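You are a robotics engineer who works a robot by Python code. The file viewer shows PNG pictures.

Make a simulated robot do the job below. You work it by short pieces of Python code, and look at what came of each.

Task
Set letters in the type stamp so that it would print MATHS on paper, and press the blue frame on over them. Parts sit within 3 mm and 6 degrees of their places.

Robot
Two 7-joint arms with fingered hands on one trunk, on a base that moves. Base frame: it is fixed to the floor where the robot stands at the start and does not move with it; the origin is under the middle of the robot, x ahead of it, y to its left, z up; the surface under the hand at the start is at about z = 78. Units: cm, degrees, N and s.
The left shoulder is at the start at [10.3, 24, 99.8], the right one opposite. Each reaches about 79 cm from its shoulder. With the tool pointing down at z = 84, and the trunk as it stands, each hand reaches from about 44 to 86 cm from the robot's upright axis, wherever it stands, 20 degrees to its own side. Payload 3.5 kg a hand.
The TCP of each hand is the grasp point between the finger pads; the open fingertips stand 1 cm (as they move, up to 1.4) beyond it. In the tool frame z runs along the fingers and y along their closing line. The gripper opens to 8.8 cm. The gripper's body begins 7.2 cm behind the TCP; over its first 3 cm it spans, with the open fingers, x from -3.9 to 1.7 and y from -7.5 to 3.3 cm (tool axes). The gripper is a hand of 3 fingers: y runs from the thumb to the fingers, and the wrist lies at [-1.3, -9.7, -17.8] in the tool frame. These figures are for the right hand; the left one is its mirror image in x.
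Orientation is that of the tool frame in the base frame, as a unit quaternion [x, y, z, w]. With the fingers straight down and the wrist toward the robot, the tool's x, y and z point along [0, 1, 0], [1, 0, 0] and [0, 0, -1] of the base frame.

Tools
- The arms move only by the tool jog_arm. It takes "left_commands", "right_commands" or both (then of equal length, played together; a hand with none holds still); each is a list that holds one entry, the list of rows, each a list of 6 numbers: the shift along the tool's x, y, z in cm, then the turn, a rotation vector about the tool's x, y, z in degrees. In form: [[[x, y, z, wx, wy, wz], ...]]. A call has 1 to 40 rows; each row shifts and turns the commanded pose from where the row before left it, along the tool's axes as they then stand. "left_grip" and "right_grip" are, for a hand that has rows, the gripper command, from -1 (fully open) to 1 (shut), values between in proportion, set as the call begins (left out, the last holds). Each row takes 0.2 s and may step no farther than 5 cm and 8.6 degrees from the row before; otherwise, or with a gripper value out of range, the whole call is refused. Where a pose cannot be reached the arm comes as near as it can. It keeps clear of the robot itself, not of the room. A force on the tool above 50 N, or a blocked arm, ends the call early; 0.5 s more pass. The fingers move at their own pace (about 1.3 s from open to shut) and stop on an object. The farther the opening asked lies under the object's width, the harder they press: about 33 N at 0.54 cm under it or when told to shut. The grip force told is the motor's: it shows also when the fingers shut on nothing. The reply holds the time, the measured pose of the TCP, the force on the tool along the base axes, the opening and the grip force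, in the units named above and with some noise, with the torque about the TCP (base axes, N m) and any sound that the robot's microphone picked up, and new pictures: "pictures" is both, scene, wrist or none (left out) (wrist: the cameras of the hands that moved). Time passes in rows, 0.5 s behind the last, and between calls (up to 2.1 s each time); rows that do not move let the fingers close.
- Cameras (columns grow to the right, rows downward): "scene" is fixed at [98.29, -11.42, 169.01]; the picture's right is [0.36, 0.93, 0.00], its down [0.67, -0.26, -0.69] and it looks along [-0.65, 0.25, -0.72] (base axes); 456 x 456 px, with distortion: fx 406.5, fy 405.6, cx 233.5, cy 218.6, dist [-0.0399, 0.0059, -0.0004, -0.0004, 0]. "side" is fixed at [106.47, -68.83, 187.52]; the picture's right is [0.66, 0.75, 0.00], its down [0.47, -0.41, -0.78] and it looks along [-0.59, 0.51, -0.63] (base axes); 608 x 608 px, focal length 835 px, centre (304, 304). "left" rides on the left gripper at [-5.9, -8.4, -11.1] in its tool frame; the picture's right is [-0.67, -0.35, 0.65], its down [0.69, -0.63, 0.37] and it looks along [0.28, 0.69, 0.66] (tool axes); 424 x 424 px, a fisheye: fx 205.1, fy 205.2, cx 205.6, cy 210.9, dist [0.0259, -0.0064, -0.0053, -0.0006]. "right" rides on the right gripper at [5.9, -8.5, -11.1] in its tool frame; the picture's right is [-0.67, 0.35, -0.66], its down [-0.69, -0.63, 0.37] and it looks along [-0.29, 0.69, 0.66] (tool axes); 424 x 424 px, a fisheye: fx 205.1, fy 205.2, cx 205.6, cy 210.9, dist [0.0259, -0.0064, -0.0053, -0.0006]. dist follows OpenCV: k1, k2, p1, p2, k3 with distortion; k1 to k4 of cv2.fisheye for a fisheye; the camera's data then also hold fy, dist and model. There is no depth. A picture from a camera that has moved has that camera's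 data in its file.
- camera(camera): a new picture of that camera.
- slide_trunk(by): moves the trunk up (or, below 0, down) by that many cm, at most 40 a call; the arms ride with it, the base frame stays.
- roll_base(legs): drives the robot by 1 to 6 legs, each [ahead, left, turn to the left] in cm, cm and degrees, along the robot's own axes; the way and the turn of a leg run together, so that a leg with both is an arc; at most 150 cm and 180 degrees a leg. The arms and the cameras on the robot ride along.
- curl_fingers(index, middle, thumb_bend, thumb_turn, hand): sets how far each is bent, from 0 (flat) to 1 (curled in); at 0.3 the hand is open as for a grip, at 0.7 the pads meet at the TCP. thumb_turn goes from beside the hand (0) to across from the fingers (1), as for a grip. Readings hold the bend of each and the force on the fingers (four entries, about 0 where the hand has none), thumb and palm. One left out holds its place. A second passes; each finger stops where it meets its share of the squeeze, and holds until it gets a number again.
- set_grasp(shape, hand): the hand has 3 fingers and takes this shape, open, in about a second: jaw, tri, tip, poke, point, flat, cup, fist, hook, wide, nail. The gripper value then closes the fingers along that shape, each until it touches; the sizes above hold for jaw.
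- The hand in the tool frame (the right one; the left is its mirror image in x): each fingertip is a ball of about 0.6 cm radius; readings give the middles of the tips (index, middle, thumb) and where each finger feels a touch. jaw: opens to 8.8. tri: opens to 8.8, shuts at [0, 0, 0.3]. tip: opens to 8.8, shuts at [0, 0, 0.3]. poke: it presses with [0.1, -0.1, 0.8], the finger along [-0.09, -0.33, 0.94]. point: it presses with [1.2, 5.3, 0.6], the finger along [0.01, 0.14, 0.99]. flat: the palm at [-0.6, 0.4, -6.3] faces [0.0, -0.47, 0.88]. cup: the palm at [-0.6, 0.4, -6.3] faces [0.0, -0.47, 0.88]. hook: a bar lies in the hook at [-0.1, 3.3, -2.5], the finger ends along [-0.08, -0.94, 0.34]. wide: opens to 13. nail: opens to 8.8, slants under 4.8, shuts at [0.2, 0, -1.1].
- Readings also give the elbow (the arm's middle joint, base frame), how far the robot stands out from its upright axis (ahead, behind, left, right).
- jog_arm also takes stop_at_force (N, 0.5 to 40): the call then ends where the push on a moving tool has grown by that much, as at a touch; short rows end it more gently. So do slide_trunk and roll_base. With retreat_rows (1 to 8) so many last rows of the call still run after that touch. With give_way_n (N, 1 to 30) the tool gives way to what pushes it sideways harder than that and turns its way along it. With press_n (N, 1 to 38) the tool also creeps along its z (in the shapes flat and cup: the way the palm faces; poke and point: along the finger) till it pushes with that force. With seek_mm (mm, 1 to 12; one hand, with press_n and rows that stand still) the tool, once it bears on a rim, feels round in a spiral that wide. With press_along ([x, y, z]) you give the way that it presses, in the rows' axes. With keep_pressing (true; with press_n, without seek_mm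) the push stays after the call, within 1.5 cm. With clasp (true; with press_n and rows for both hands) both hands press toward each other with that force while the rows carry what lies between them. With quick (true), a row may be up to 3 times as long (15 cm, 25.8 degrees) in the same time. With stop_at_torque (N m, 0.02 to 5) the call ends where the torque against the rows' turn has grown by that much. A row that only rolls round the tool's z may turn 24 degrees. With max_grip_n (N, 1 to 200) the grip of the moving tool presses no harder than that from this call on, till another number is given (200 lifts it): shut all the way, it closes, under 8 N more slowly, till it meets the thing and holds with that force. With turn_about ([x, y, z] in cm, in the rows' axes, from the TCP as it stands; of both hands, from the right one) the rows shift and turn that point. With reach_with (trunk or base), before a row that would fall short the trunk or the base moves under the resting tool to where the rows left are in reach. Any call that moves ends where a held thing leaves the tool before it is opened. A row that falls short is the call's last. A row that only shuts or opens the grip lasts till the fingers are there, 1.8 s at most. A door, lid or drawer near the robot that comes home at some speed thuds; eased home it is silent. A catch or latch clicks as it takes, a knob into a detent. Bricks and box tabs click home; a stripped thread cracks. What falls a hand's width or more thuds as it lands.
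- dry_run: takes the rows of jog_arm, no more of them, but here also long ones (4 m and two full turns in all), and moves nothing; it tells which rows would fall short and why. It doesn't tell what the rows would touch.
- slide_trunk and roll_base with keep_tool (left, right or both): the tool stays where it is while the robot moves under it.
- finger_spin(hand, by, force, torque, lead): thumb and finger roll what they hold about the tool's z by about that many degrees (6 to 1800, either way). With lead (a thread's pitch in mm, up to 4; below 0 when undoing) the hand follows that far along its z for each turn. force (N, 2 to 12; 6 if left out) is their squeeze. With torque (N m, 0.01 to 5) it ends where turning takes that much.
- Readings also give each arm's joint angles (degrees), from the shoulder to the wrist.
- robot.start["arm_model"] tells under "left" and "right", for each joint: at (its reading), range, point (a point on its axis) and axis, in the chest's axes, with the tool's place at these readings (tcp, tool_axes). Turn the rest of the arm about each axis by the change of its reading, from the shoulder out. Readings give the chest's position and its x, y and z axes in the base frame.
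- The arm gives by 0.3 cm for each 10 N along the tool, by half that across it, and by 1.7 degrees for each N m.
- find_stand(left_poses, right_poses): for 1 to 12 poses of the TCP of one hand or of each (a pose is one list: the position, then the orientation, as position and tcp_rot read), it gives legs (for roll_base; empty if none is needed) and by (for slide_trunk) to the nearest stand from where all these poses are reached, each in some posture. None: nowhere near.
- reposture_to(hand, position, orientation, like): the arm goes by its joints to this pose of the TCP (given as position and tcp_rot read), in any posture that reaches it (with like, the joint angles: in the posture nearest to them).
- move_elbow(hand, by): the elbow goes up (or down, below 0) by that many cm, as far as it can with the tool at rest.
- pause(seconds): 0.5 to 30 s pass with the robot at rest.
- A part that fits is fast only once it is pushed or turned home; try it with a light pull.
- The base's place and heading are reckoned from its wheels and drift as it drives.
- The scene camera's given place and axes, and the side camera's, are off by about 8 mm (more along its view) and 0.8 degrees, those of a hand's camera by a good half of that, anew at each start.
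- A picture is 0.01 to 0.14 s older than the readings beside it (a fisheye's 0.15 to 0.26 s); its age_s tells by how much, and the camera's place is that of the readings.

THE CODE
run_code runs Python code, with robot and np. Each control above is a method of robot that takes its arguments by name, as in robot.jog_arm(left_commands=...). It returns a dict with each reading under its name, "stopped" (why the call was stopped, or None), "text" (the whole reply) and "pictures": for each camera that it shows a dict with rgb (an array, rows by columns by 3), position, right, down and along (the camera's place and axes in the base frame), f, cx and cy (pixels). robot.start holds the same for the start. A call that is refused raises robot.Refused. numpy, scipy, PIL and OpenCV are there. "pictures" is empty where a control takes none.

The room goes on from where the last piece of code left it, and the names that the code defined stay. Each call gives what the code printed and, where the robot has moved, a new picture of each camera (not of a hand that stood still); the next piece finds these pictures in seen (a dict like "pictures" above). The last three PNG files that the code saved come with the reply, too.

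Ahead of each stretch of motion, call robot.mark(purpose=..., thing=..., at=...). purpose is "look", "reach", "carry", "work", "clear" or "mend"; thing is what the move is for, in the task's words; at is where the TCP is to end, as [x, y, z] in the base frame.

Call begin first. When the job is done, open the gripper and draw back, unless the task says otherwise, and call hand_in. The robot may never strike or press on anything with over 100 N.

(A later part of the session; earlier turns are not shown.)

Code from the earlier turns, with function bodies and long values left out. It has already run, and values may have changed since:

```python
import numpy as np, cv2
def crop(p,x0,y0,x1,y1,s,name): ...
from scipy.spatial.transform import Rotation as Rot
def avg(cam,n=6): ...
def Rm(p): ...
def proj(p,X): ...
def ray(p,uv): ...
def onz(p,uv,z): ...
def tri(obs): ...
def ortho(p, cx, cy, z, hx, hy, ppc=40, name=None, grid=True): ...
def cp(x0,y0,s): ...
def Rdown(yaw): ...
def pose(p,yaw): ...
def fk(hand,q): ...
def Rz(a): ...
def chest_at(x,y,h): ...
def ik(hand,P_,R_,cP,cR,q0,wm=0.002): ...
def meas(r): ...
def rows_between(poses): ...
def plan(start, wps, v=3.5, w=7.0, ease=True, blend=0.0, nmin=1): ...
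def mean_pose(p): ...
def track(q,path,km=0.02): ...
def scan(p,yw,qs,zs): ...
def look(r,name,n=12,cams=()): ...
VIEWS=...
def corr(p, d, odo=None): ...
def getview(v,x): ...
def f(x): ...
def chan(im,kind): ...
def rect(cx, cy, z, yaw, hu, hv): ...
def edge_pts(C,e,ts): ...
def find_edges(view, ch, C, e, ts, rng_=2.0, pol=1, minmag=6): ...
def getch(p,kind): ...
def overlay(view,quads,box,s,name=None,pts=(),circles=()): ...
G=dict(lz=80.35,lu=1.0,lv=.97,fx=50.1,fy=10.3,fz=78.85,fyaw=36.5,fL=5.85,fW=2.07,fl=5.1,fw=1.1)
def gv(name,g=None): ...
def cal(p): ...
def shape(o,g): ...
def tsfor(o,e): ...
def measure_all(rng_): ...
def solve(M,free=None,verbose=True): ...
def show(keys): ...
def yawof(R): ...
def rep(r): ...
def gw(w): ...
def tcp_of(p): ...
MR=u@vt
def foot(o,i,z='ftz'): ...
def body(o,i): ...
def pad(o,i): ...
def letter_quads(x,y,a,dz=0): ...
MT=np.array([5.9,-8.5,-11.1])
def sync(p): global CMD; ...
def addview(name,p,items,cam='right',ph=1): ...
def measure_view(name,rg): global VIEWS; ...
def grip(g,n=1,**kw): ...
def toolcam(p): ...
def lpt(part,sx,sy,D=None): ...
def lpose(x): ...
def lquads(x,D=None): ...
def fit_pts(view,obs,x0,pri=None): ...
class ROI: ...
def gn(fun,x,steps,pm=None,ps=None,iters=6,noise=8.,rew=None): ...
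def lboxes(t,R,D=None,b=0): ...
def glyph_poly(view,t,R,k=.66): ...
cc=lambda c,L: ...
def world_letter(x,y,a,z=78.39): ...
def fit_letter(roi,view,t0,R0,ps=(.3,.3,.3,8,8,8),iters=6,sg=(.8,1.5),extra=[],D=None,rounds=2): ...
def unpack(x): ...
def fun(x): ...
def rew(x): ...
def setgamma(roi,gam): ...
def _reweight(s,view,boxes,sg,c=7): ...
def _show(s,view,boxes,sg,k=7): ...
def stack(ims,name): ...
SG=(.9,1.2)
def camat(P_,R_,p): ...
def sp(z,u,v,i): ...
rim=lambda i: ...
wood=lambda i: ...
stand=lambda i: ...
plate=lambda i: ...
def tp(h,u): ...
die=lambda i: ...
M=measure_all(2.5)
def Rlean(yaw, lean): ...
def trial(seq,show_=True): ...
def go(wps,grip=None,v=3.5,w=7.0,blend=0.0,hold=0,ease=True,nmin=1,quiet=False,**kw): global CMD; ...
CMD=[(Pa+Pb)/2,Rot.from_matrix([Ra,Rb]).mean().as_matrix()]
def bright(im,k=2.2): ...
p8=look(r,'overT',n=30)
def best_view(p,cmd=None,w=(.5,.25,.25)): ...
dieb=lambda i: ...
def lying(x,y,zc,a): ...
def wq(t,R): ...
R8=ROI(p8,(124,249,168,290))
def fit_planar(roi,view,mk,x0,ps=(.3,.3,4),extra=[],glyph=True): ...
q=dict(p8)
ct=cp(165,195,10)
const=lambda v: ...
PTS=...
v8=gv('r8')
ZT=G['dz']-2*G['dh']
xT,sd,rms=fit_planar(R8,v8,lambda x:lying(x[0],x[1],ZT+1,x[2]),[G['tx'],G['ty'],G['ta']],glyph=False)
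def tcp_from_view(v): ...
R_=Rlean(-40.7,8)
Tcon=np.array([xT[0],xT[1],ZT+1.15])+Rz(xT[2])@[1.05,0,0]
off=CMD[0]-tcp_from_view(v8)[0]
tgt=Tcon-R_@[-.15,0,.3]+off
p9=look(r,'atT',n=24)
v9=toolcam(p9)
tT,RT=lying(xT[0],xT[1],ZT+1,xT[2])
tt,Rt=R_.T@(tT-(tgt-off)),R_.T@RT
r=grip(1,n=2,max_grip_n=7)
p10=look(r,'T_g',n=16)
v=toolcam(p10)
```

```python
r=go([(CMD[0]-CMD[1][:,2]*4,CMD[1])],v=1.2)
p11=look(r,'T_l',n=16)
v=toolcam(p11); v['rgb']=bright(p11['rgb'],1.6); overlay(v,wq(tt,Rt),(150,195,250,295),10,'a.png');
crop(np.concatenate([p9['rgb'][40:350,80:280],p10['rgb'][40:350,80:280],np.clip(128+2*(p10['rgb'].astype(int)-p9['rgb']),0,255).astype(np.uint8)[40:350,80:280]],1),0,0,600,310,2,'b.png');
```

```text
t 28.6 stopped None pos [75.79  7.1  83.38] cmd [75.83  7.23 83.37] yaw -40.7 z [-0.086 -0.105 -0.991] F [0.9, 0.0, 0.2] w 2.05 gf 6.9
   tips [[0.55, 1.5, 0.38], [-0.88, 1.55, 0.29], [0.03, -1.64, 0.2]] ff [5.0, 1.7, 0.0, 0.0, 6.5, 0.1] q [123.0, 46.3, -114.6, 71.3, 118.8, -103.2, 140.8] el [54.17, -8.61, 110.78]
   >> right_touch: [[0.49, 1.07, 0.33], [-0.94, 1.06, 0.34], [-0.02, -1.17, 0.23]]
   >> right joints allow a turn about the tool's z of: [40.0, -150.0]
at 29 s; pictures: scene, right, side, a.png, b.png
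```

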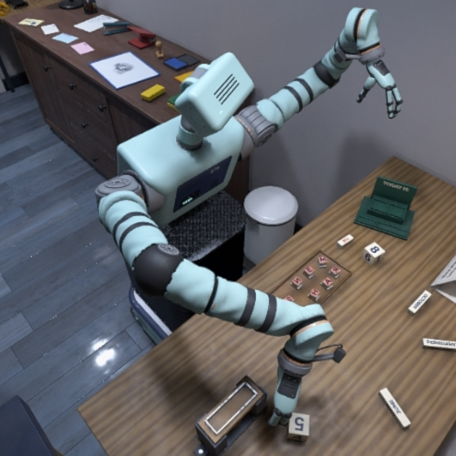

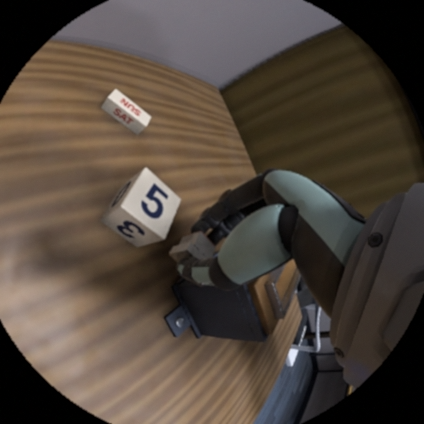

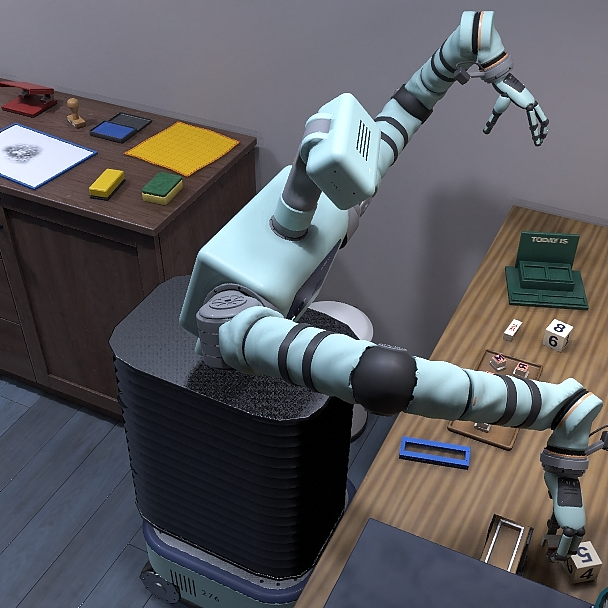

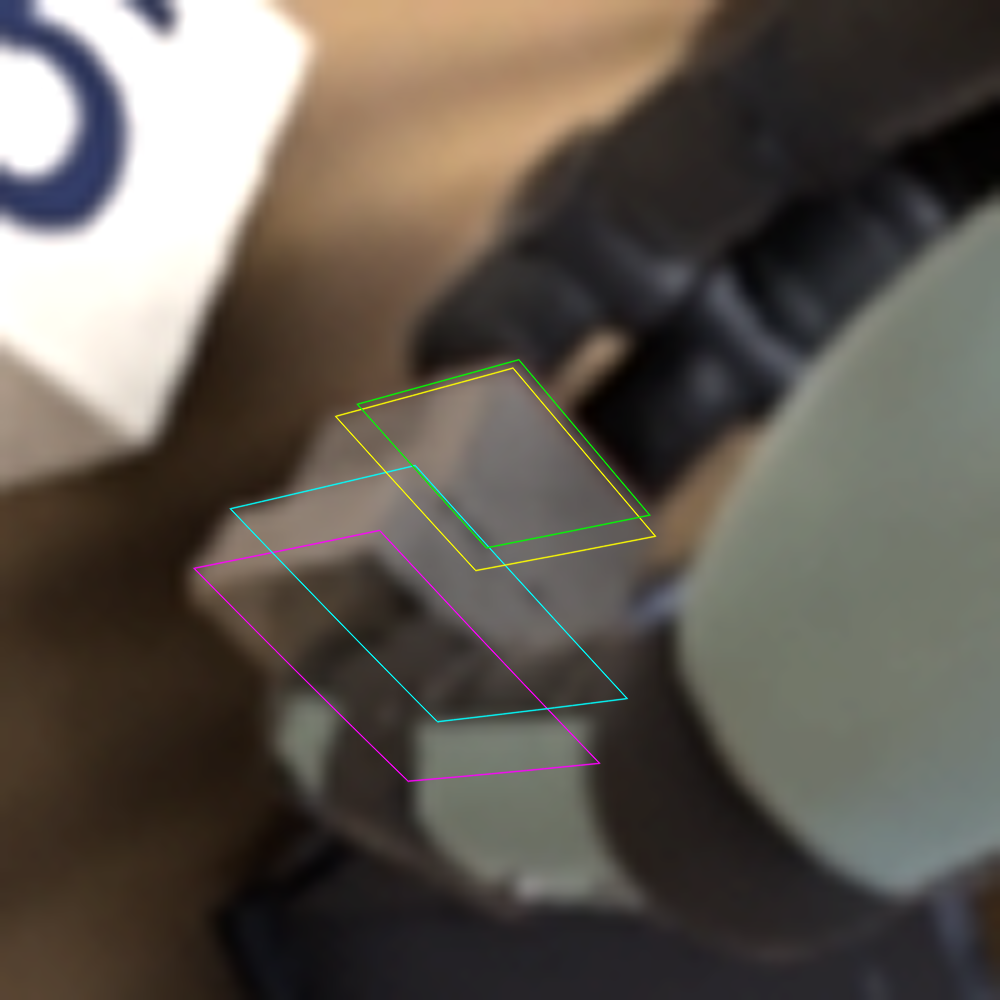

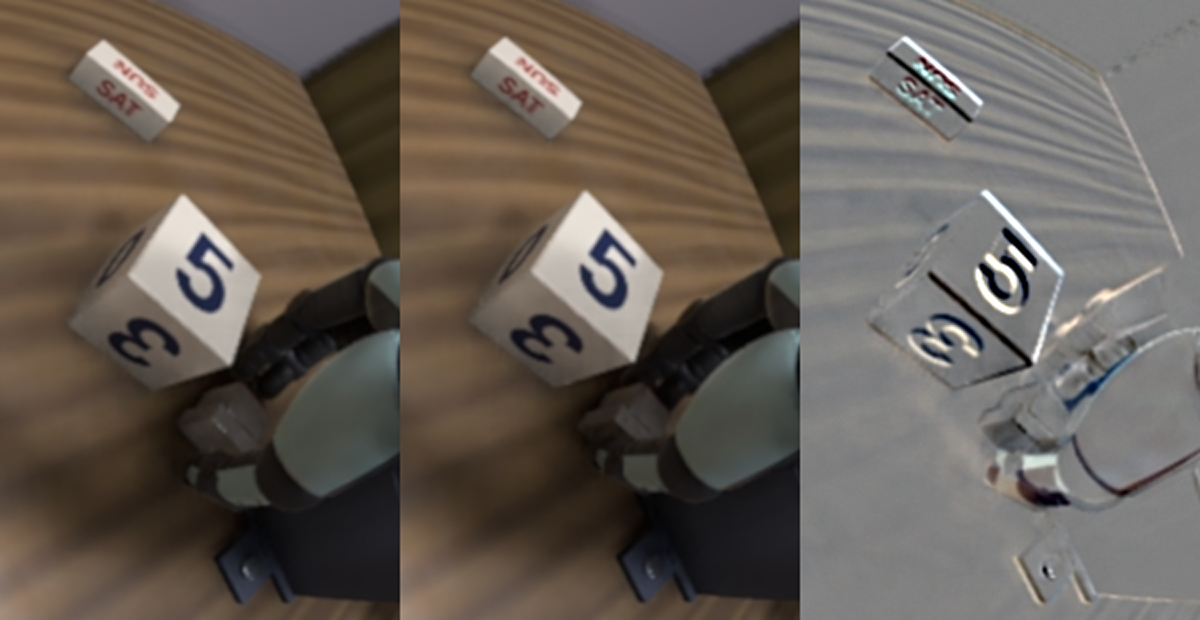

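```python
robot.mark(purpose="mend",thing="letter T",at=[68,19,79.4])
R2=Rlean(105,8)
r=go([([73,12,83.5],Rlean(-22,8)),([68,19,82],Rlean(95,8)),([68,19,80.0],R2)],blend=1.5,w=7.5)
if not r['stopped']:
    r=go([([68,19,79.15],R2)],v=.15,ease=False,stop_at_force=2.0,hold=2)
p12=look(r,'T_down',n=16)
v=toolcam(p12); v['rgb']=bright(p12['rgb'],1.3); overlay(v,wq(tt,Rt),(150,195,250,295),10,'a.png');
```

```text
t 33.2 stopped None pos [68.06 19.02 80.09] cmd [68. 19. 80.] yaw 105.0 z [ 0.14   0.038 -0.989] F [0.1, -0.5, 0.3] w 2.05 gf 6.8
   tips [[0.55, 1.5, 0.38], [-0.88, 1.55, 0.29], [-0.04, -1.67, 0.17]] ff [4.5, 1.8, 0.0, 0.0, 6.2, 0.1] q [97.4, 56.1, -78.3, 79.4, 129.6, -57.5, -34.4] el [55.34, -16.24, 102.06]
   >> right_touch: [[0.48, 1.06, 0.33], [-0.87, 1.09, 0.27], [-0.06, -1.25, 0.25]]
   >> right joints allow a turn about the tool's z of: [30.0, -70.0]
t 35.1 stopped stopped in row 7 (right hand): the force on the tool changed by as much as was asked; the commanded pose now lies on the row's line, as far along as the tool got pos [68.02 19.08 79.44] cmd [68.02 19.08 79.44] yaw 104.9 z [ 0.138  0.036 -0.99 ] F [0.1, -0.6, 1.0] w 2.03 gf 7.4
   tips [[0.55, 1.5, 0.38], [-0.88, 1.55, 0.29], [0.05, -1.79, 0.21]] ff [4.9, 1.5, 0.0, 0.0, 6.4, 0.0] q [96.8, 55.6, -78.3, 79.0, 129.0, -57.1, -34.7] el [55.48, -15.96, 101.68]
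   >> right_touch: [[0.56, 1.05, 0.29], [-0.94, 1.05, 0.29], [-0.06, -1.28, 0.19]]
   >> right joints allow a turn about the tool's z of: [30.0, -70.0]
   >> stopped in row 7 (right hand): the force on the tool changed by as much as was asked; the commanded pose now lies on the row's line, as far along as the tool got
at 35 s; pictures: scene, right, side, a.png
```

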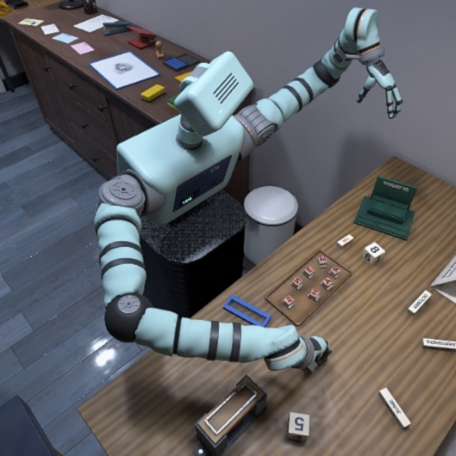

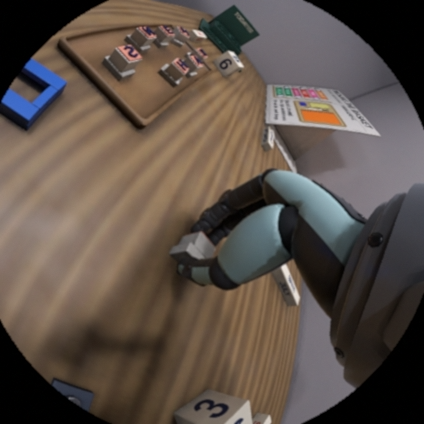

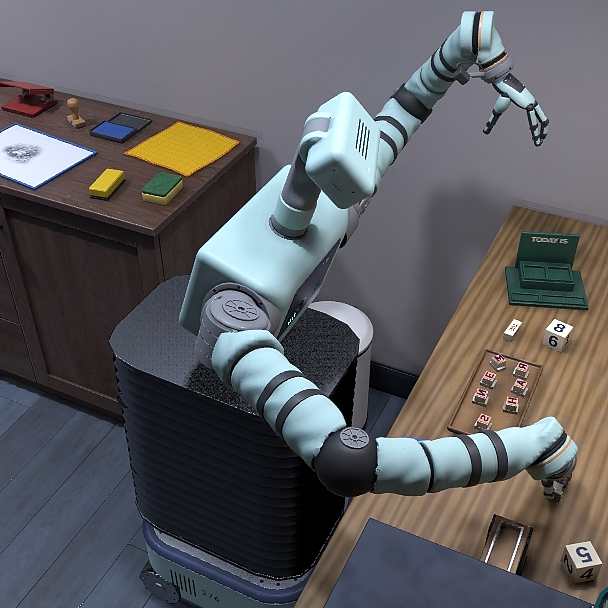

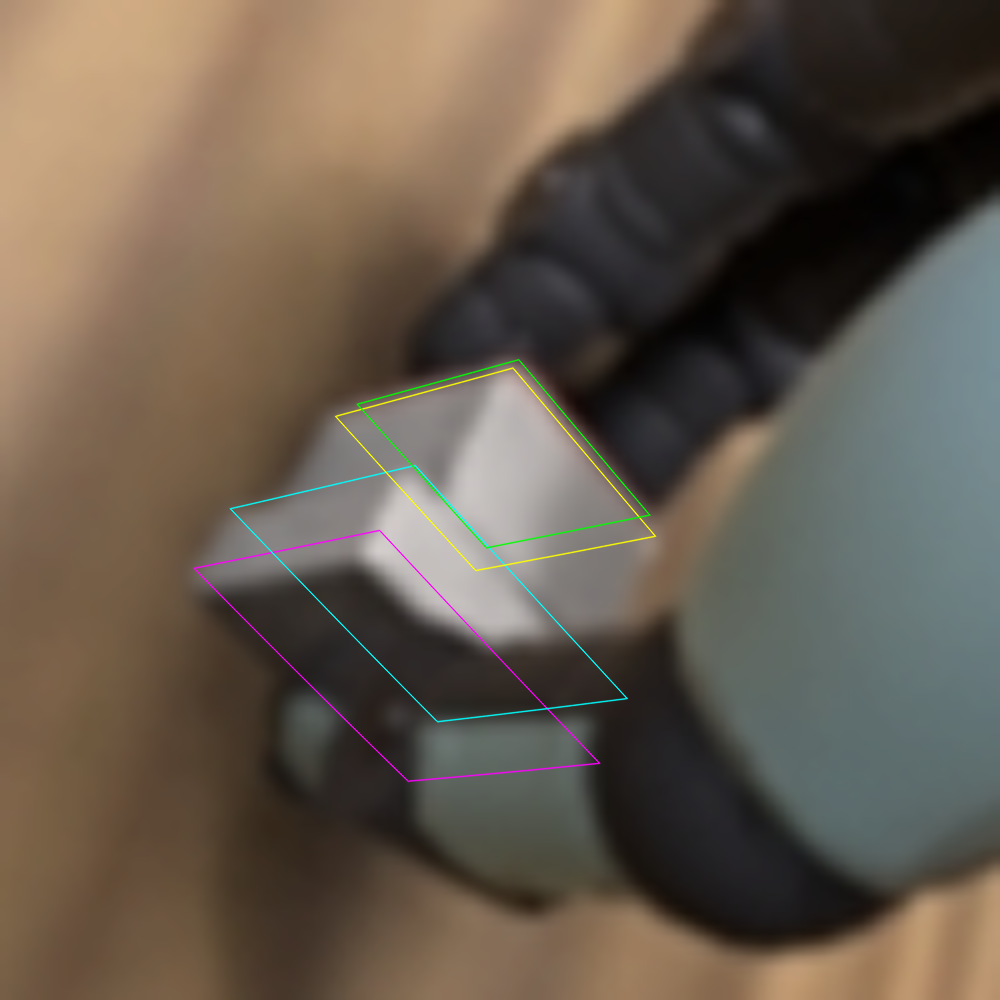

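```python
CMD=[np.array([68,19,79.42]),R2]
thumb12=cc(cp(150,195,10),[(255,720),(290,660),(400,620),(640,600),(680,520),(720,400),(1000,400),(1000,1000),(255,1000)])
R12=ROI(p12,(164,226,222,268),excl=[thumb12]); setgamma(R12,2.2)
def fit_letter(roi,view,t0,R0,ps=(.3,.3,.3,8,8,8),iters=6,extra=[],rounds=3,glyph=True):
    x=np.zeros(6)
    tr=lambda x:(t0+x[:3],Rot.from_rotvec(np.radians(x[3:])).as_matrix()@R0)
    bx=lambda x:lboxes(*tr(x))+extra
    for k in range(rounds):
        roi.prepare(view,bx(x),inner=[glyph_poly(view,*tr(x),.7)] if glyph else None)
        x,sd=gn(lambda x:roi.resid(view,bx(x),SG),x,[.025]*3+[1.]*3,np.zeros(6),ps,iters,rew=lambda x:roi.reweight(view,bx(x),SG))
    return tr(x),sd,roi.reweight(view,bx(x),SG)
(t12,Rr12),sd,rms=fit_letter(R12,toolcam(p12),tt,Rt,glyph=False)
tw,Rw=CMD[0]+R2@t12,R2@Rr12; print(t12,tt,tw,Rw.round(3),sd.round(2),rms)
fy=np.degrees(np.arctan2(-Rw[1,2],-Rw[0,2])); print(fy)
r=grip(gw(3.5))
R3=Rlean(fy-90,45); con=np.array([tw[0],tw[1],79.1])+Rz(fy)@[1.42,0,0]; tgt3=con-R3@[.03,0,.3]
robot.mark(purpose="mend",thing="letter T",at=tgt3.round(1).tolist())
r=go([(CMD[0]-R2[:,2]*3.2,R2),(tgt3-R3[:,2]*5.5,R3)],w=8,blend=.7)
r=robot.set_grasp(shape='tip',hand='right'); rep(r)
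p13=look(r,'T_lean',n=16); p13['cmd']=[CMD[0].copy(),CMD[1].copy()]
v13=cal(best_view(p13)); overlay(v13,wq(tw,Rw),(120,200,220,300),10,'a.png');
```

```text
[ 1.61372801e-02 -1.41870388e+00  1.04234138e-03] [-0.12588435 -1.0499949   0.4480849 ] [68.35189199 17.62553884 79.41672193] [[-0.032 -0.949  0.313]
 [-0.057 -0.311 -0.949]
 [ 0.998 -0.048 -0.044]] [0.02 0.02 0.03 0.41 0.43 0.39] 3.398447974267912
108.23853704424718
t 36.5 stopped None pos [68.03 19.08 79.44] cmd [68.   19.   79.42] yaw 104.9 z [ 0.138  0.036 -0.99 ] F [0.4, -0.5, -1.0] w 3.32 gf 0.0
   tips [[0.5, 2.29, 0.29], [-0.96, 2.3, 0.31], [0.01, -2.34, 0.32]] ff [0.0, 0.0, 0.1, 0.1, 0.0, 0.0] q [96.8, 55.6, -78.3, 79.0, 129.0, -57.1, -34.7] el [55.48, -15.96, 101.68]
   >> right_mean force: [-0.15, 0.26, 0.17]
   >> right joints allow a turn about the tool's z of: [30.0, -70.0]
t 40.0 stopped None pos [66.53 22.77 83.22] cmd [66.63 22.85 83.22] yaw 17.9 z [ 0.219 -0.672 -0.708] F [-0.5, 0.5, 0.1] w 3.36 gf 0.1
   tips [[0.5, 2.29, 0.29], [-0.9, 2.31, 0.3], [0.01, -2.34, 0.32]] ff [0.1, 0.1, 0.1, 0.0, 0.0, 0.0] q [127.0, 18.4, -115.5, 68.6, 108.7, -107.0, 100.4] el [48.78, 5.18, 109.23]
   >> right joints allow a turn about the tool's z of: [20.0, -90.0]
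t 40.9 stopped None pos [66.53 22.8  83.2 ] cmd [66.63 22.85 83.22] yaw 18.0 z [ 0.22  -0.672 -0.707] F [0.2, 0.4, -0.6] w 7.95 gf 0.2
   tips [[0.11, 4.62, 0.31], [-0.82, -0.38, -3.58], [0.03, -4.88, 0.24]] ff [0.0, 0.0, 0.0, 0.0, 0.1, 0.0] q [127.0, 18.3, -115.5, 68.6, 108.6, -107.0, 100.3] el [48.78, 5.18, 109.23]
at 41 s; pictures: scene, right, side, a.png
```

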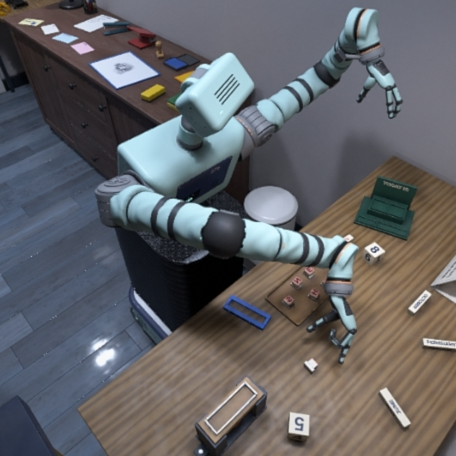

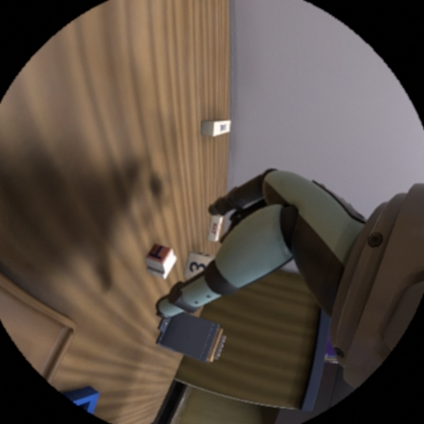

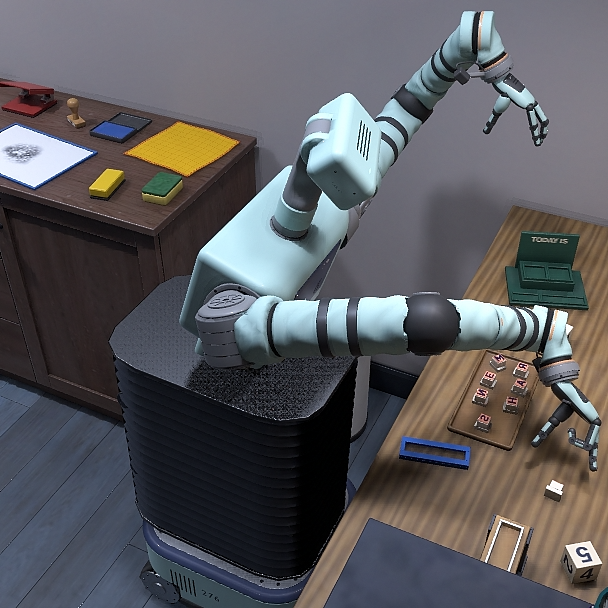

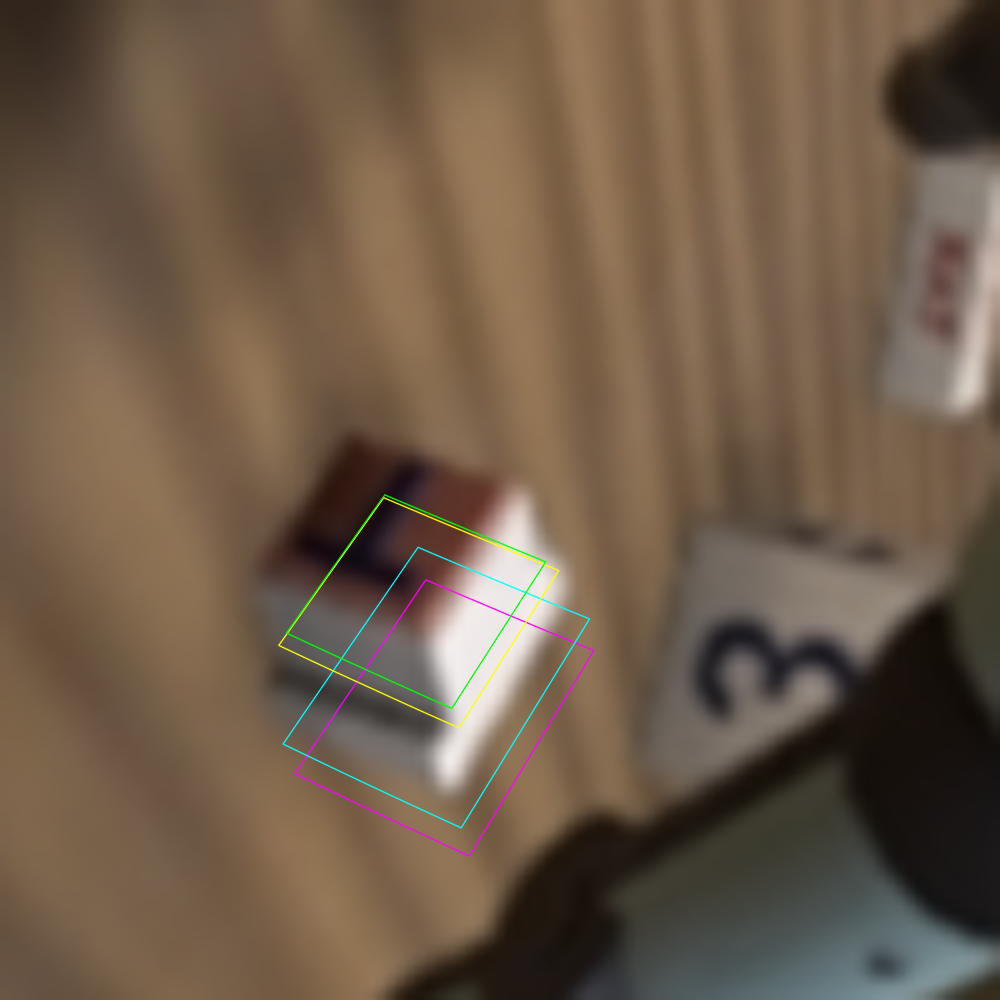

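```python
sd13=avg('side',10); sc13=avg('scene',10)
def fixed(name,p): 
    v=gv(name); v=dict(v); v['rgb']=p['rgb']; return v
vs,vc=fixed('side',sd13),fixed('scene',sc13)
x0=CMD0=np.array([68,19,79.42])+R2@tt; print(x0)
x0=np.array([x0[0],x0[1],105.])
def box_of(view,t,R,m=6):
    uv=np.concatenate([proj(view,C) for C,_ in wq(t,R)]); return np.r_[np.floor(uv.min(0))-m,np.ceil(uv.max(0))+m]
mk=lambda x:lying(x[0],x[1],ZT+1,x[2])
ims=[]
for v in [v13,vs,vc]:
    roi=ROI(v,box_of(v,*mk(x0),8)); setgamma(roi,2.2)
    xx,sd,rms=fit_planar(roi,v,mk,x0,ps=(.5,.5,5),glyph=(v is v13)); print(xx.round(2),sd.round(2),rms)
    ims.append(overlay(v,wq(*mk(xx)),roi.box,int(500/roi.h)))
stack(ims,'a.png')
```

```text
[68.45240672 18.0341873  78.99379554]
[ 68.7   17.96 105.35] [0.01 0.01 0.36] 3.67716104439745
[ 68.68  17.96 106.89] [0.01 0.01 0.55] 24.39887381578318
[ 68.63  17.97 106.97] [0.01 0.01 0.47] 7.402344948383347
at 41 s; pictures: a.png
```

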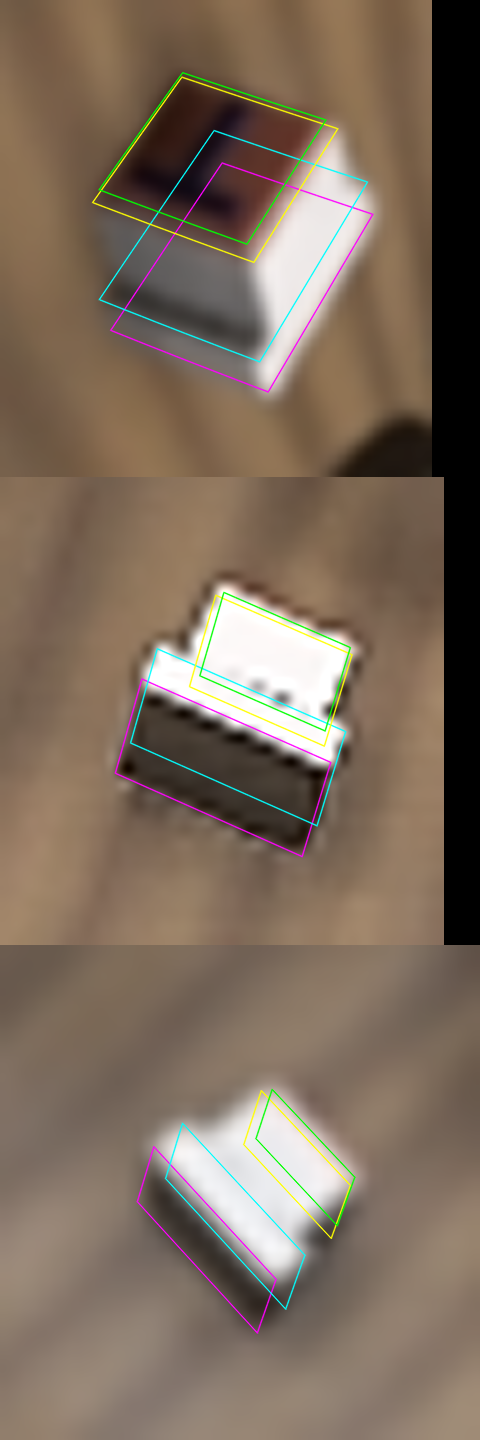

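```python
xT=np.array([68.68,17.96,106.]); R3=Rlean(16,45)
con=np.array([xT[0],xT[1],ZT+1.08])+Rz(xT[2])@[1.38,0,0]; tgt3=con-R3@[0,0,.3]
r=go([(tgt3-R3[:,2]*3.0,R3),(tgt3,R3)],grip=gw(3.4),v=.9,stop_at_force=4,hold=2)
p14=look(r,'T_lean2',n=16); p14['cmd']=[CMD[0].copy(),CMD[1].copy()]
tw,Rw=mk(xT); tt,Rt=R3.T@(tw-tgt3),R3.T@Rw
overlay(toolcam(p14),wq(tt,Rt),(150,195,250,295),10,'a.png',circles=[(np.array(t),.47) for t in r['right_fingertips'][::2]]);
```

```text
t 44.4 stopped None pos [68.21 19.56 79.17] cmd [68.24 19.49 79.23] yaw 15.7 z [ 0.193 -0.68  -0.707] F [-0.2, -0.4, 0.2] w 3.36 gf 0.1
   tips [[0.07, 2.36, 0.29], [-0.76, -0.28, -4.02], [0.0, -2.35, 0.26]] ff [0.0, 0.0, 0.0, 0.0, 0.0, 0.1] q [122.9, 21.1, -118.2, 71.1, 104.5, -104.1, 103.4] el [50.31, 3.5, 107.72]
   >> right_mean force: [0.47, -0.01, 0.18]
   >> right joints allow a turn about the tool's z of: [50.0, -100.0]
at 44 s; pictures: scene, right, side, a.png
```

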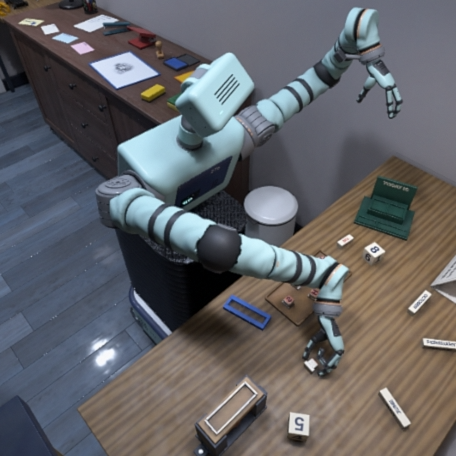

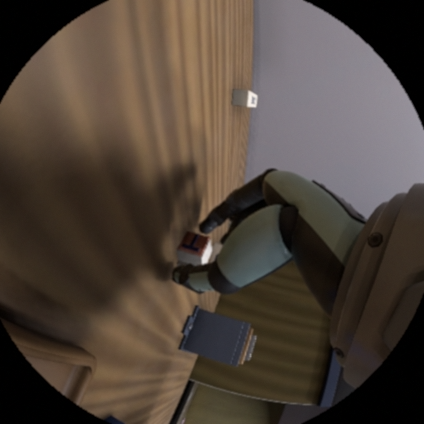

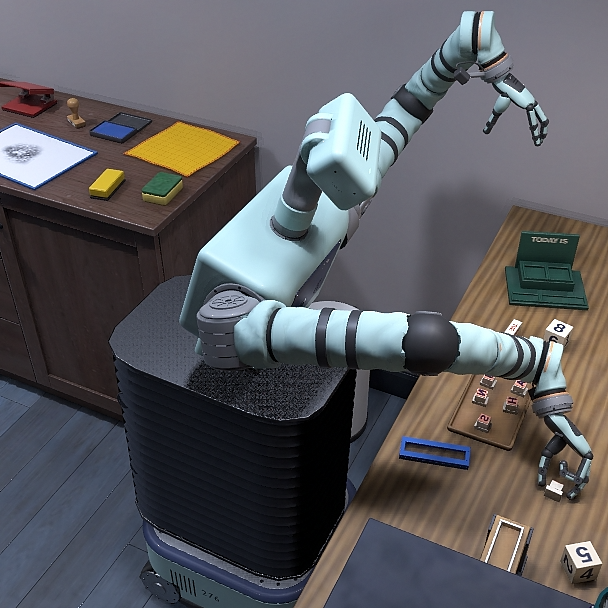

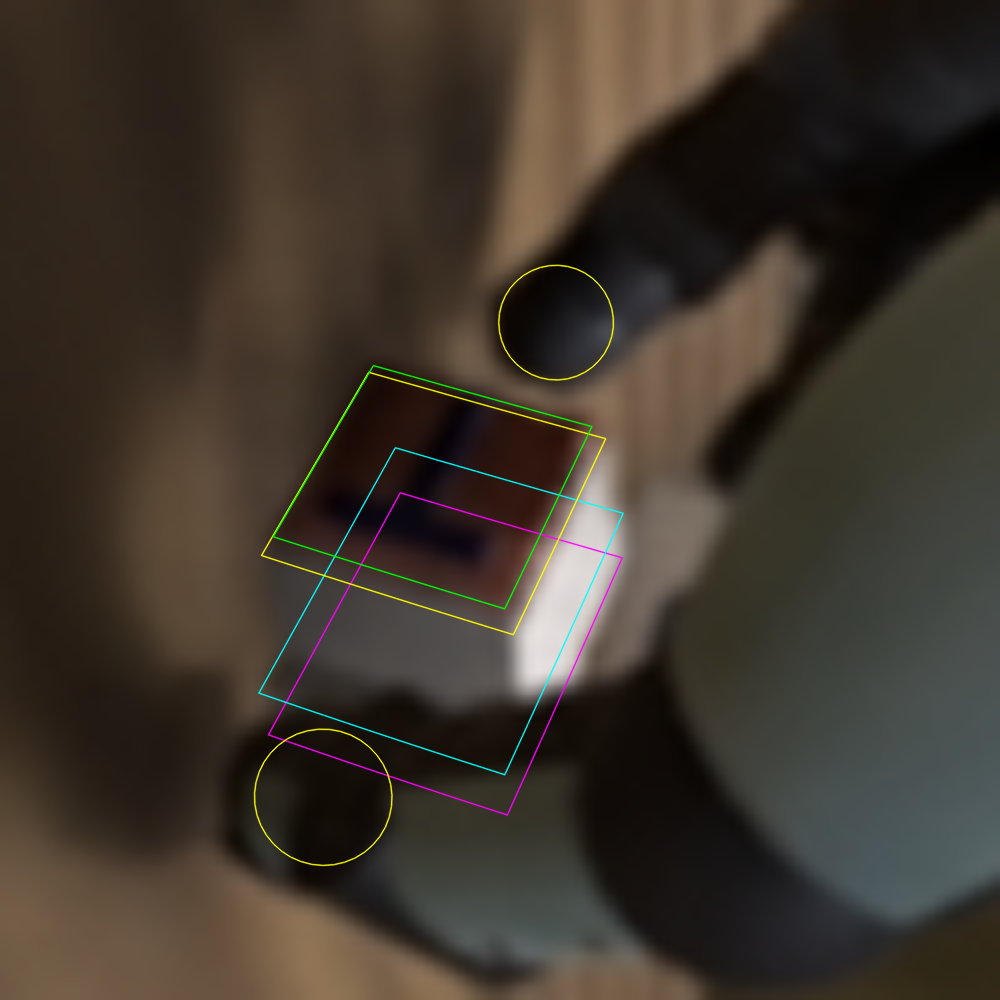

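```python
r=grip(1,n=3,max_grip_n=5)
p15=look(r,'T_lean3',n=12)
overlay(toolcam(p15),wq(tt,Rt),(150,195,250,295),10,'a.png',circles=[(np.array(t),.47) for t in r['right_fingertips'][::2]]);
cw=con+[0,0,1.0]
def at_con(c,R): return (np.array(c)-R@[0,0,.3],R)
wpsU=[at_con(con+[0,0,.5],Rlean(16,42)),at_con(cw,Rlean(16,25)),at_con(cw,Rlean(16,-30)),at_con(con+[0,0,.75],Rlean(16,-45))]
print(robot.dry_run(right_commands=[rows_between(plan(CMD,wpsU,v=.6,w=7))])['text'])
```

```text
t 46.1 stopped None pos [68.2  19.56 79.18] cmd [68.24 19.49 79.23] yaw 15.7 z [ 0.193 -0.68  -0.707] F [0.2, 0.6, -0.2] w 1.39 gf 5.1
   tips [[-0.01, 1.43, 0.35], [-0.68, -0.42, -4.44], [0.02, -1.36, 0.21]] ff [4.8, 0.0, 0.0, 0.0, 4.8, 0.1] q [122.9, 21.1, -118.2, 71.1, 104.5, -104.1, 103.4] el [50.31, 3.5, 107.72]
   >> right_mean force: [0.08, 0.25, 0.03]
   >> right_touch: [[0.03, 1.07, 0.39], -, [-0.02, -0.83, 0.25]]
   >> right joints allow a turn about the tool's z of: [50.0, -100.0]
every row is in reach
right fingertips at the last pose, as now bent (base frame): [[69.7, 19.7, 79.6], [69.1, 15.4, 82.6], [67.1, 18.8, 79.8]]
at 46 s; pictures: scene, right, side, a.png
```

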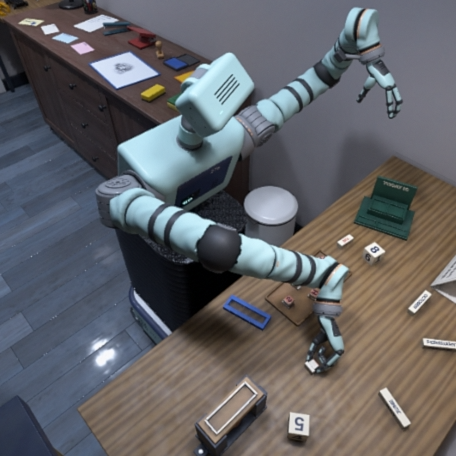

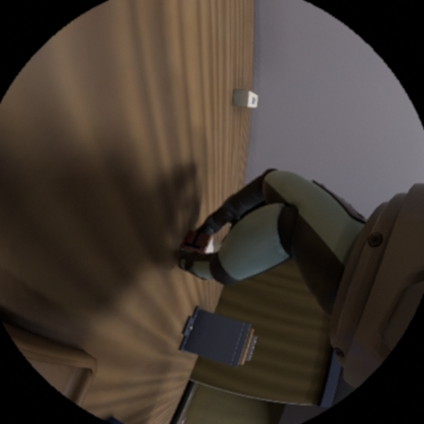

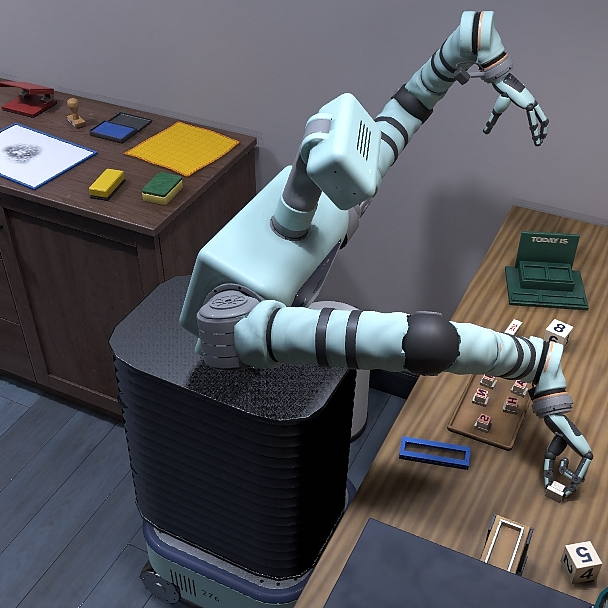

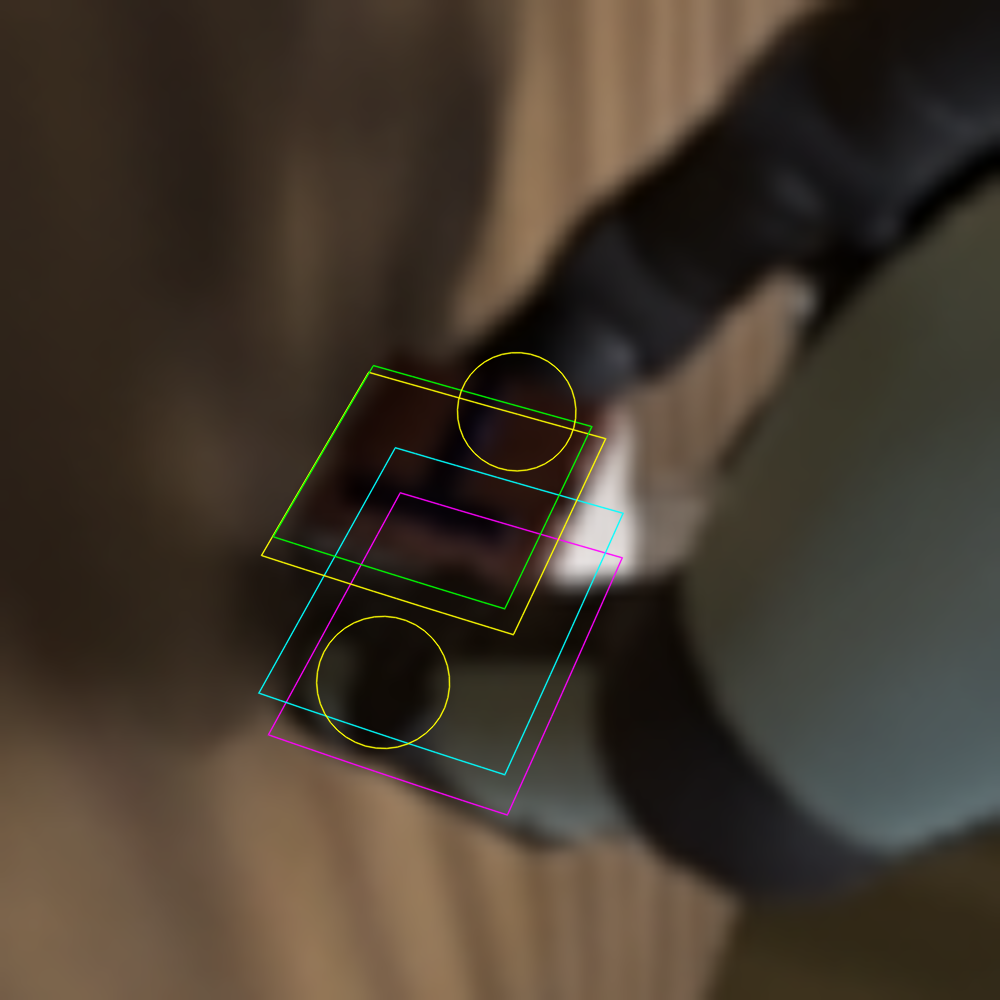

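```python
r=go(wpsU,v=.6,w=7,hold=1)
p16=look(r,'T_up',n=12,cams=('side',))
overlay(toolcam(p16),wq(tt+[0,.12,0],Rt),(150,195,250,295),10,'a.png');
crop(p16['others']['side'],520,450,608,520,10,'b.png')
```

```text
t 49.6 stopped None pos [68.4  19.09 79.94] cmd [68.36 19.08 79.98] yaw 15.7 z [-0.192  0.683 -0.705] F [0.4, 0.4, -0.6] w 1.55 gf 5.4
   tips [[0.12, 1.42, 0.26], [-0.68, -0.23, -4.77], [0.11, -1.21, 0.22]] ff [4.9, 0.0, 0.0, 0.0, 4.9, 0.0] q [93.0, 67.6, -87.7, 101.6, 47.6, -24.7, 121.0] el [53.89, -22.08, 102.14]
   >> right_touch: [[0.06, 1.11, 0.26], -, [0.1, -0.84, 0.32]]
   >> right joints allow a turn about the tool's z of: [110.0, -130.0]
at 50 s; pictures: scene, right, side, a.png, b.png
```

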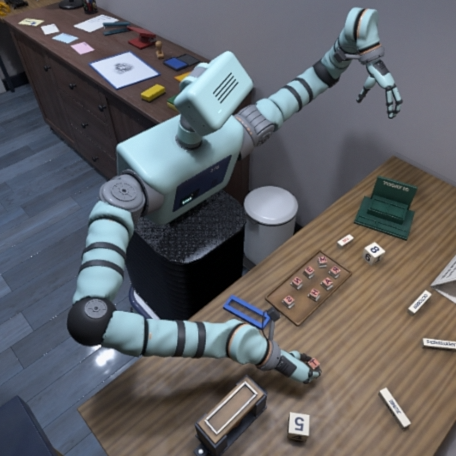

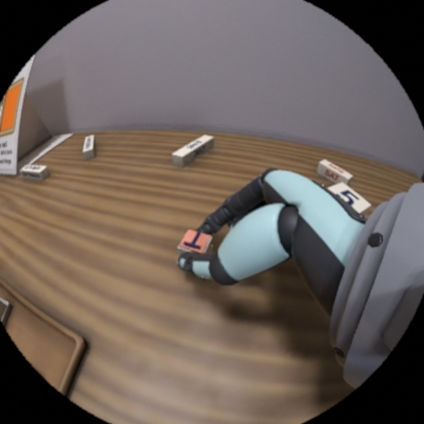

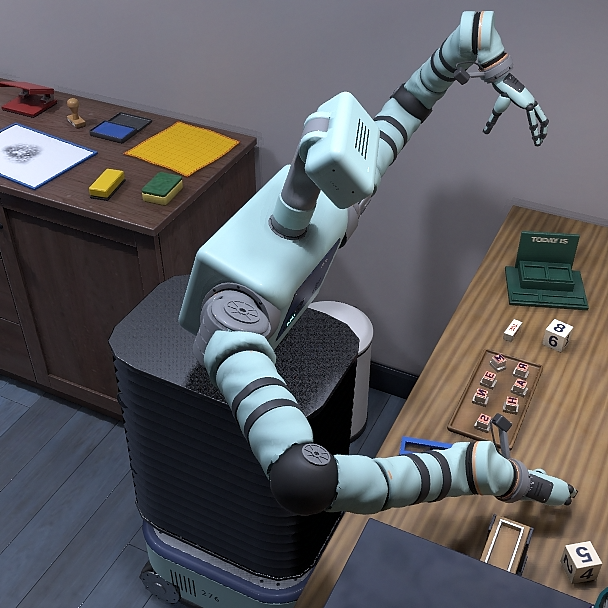

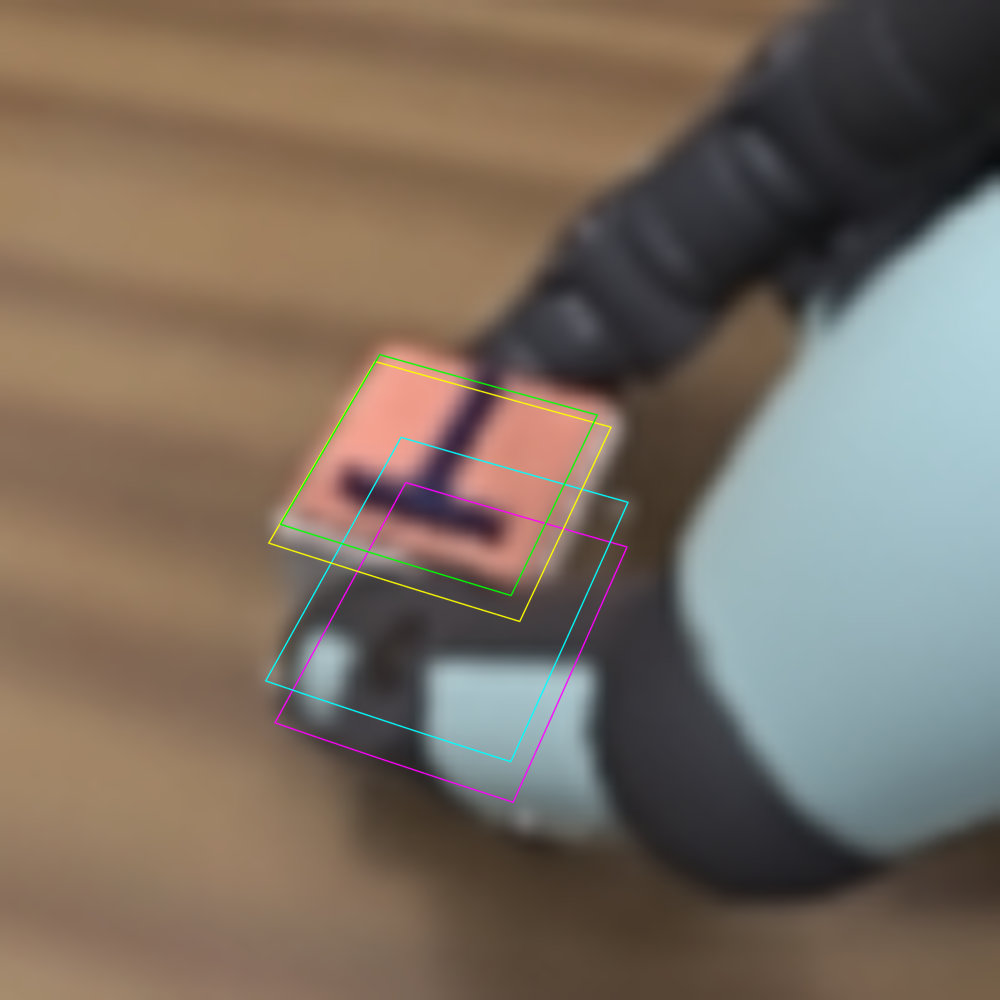

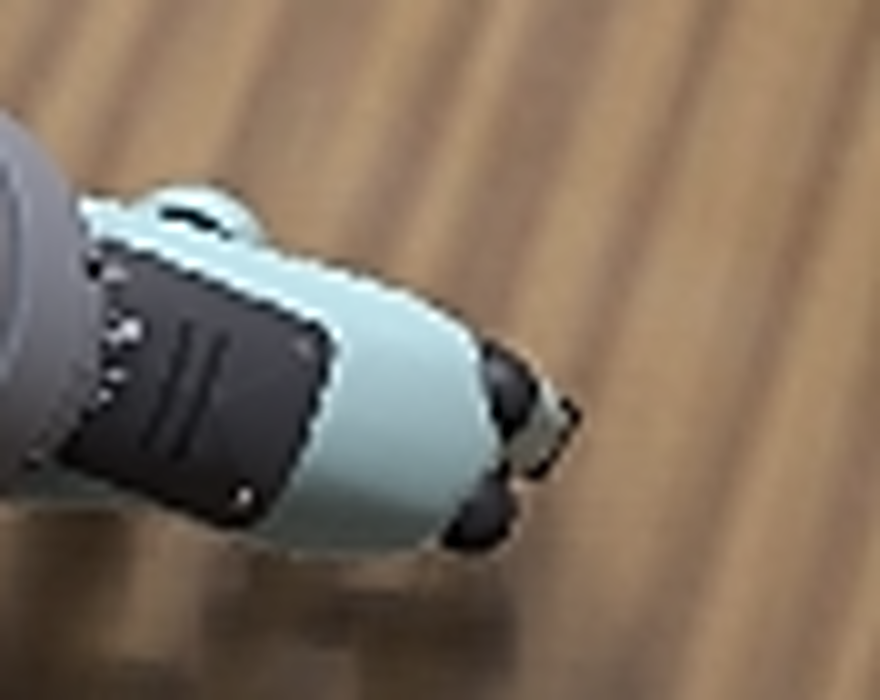

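```python
r=go([(CMD[0]-[0,0,.7],CMD[1])],v=.12,ease=False,stop_at_force=1.5,hold=2)
Rl=Rlean(16,-45); CMD[1]=Rl
r=grip(gw(3.4))
Tw=CMD[0]+Rl@(tt+[0,.15,0]); print(Tw)
Rs=Rdown(16); hov=np.array([Tw[0],Tw[1],84.5])+Rs@[.17,0,0]
robot.mark(purpose="mend",thing="letter T",at=[round(hov[0],1),round(hov[1],1),79.7])
r=go([(CMD[0]-Rl[:,2]*1.5+[0,0,1.5],Rlean(16,-38)),(hov,Rs)],v=1.5,blend=.8)
r=robot.set_grasp(shape='jaw',hand='right'); rep(r)
p17=look(r,'T_std',n=16,cams=('side','scene')); p17['cmd']=[CMD[0].copy(),CMD[1].copy()]
v17=cal(best_view(p17)); overlay(v17,wq(*world_letter(Tw[0],Tw[1],16,ZT)),(120,200,220,300),10,'a.png');
```

```text
t 51.1 stopped stopped in row 5 (right hand): the force on the tool changed by as much as was asked; the commanded pose now lies on the row's line, as far along as the tool got pos [68.49 19.1  79.68] cmd [68.49 19.1  79.68] yaw 15.8 z [-0.191  0.683 -0.705] F [0.1, -0.3, 2.3] w 1.56 gf 4.7
   tips [[0.12, 1.42, 0.26], [-0.68, -0.23, -4.77], [0.11, -1.21, 0.22]] ff [5.1, 0.0, 0.1, 0.0, 5.0, 0.1] q [92.4, 67.3, -87.3, 101.4, 47.0, -24.8, 121.1] el [54.01, -22.1, 101.65]
   >> right_touch: [[0.1, 1.12, 0.31], -, [0.13, -0.84, 0.12]]
   >> right joints allow a turn about the tool's z of: [110.0, -130.0]
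   >> stopped in row 5 (right hand): the force on the tool changed by as much as was asked; the commanded pose now lies on the row's line, as far along as the tool got
t 52.6 stopped None pos [68.51 19.07 79.66] cmd [68.49 19.1  79.68] yaw 15.9 z [-0.193  0.682 -0.705] F [-0.3, -0.6, -0.5] w 3.17 gf 0.0
   tips [[0.04, 2.39, 0.39], [-0.59, -0.3, -4.0], [-0.05, -2.23, 0.31]] ff [0.0, 0.1, 0.0, 0.1, 0.0, 0.0] q [92.5, 67.4, -87.4, 101.4, 47.2, -24.6, 120.9] el [53.94, -21.97, 101.63]
   >> right_mean force: [0.05, 0.24, 0.6]
   >> right joints allow a turn about the tool's z of: [110.0, -130.0]
[68.55366675 19.42216094 78.08786797]
t 54.9 stopped None pos [68.41 19.58 84.57] cmd [68.51 19.59 84.5 ] yaw 15.9 z [ 0.002  0.006 -1.   ] F [-0.9, -0.3, -0.2] w 3.18 gf 0.2
   tips [[0.04, 2.39, 0.39], [-0.59, -0.3, -4.0], [-0.05, -2.23, 0.31]] ff [0.0, 0.1, 0.0, 0.0, 0.0, 0.0] q [125.4, 51.7, -107.3, 95.7, 89.4, -69.1, 106.8] el [53.49, -11.25, 112.48]
   >> right joints allow a turn about the tool's z of: [90.0, -130.0]
t 55.8 stopped None pos [68.41 19.56 84.61] cmd [68.51 19.59 84.5 ] yaw 15.9 z [ 0.002  0.006 -1.   ] F [-0.5, 0.4, 0.0] w 8.31 gf 0.1
   tips [[0.51, 4.79, 0.18], [-0.99, 4.51, 0.44], [-0.01, -4.85, 0.24]] ff [0.0, 0.0, 0.0, 0.0, 0.1, 0.0] q [125.4, 51.8, -107.2, 95.8, 89.3, -69.0, 106.8] el [53.74, -11.08, 112.58]
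at 56 s; pictures: scene, right, side, a.png
```

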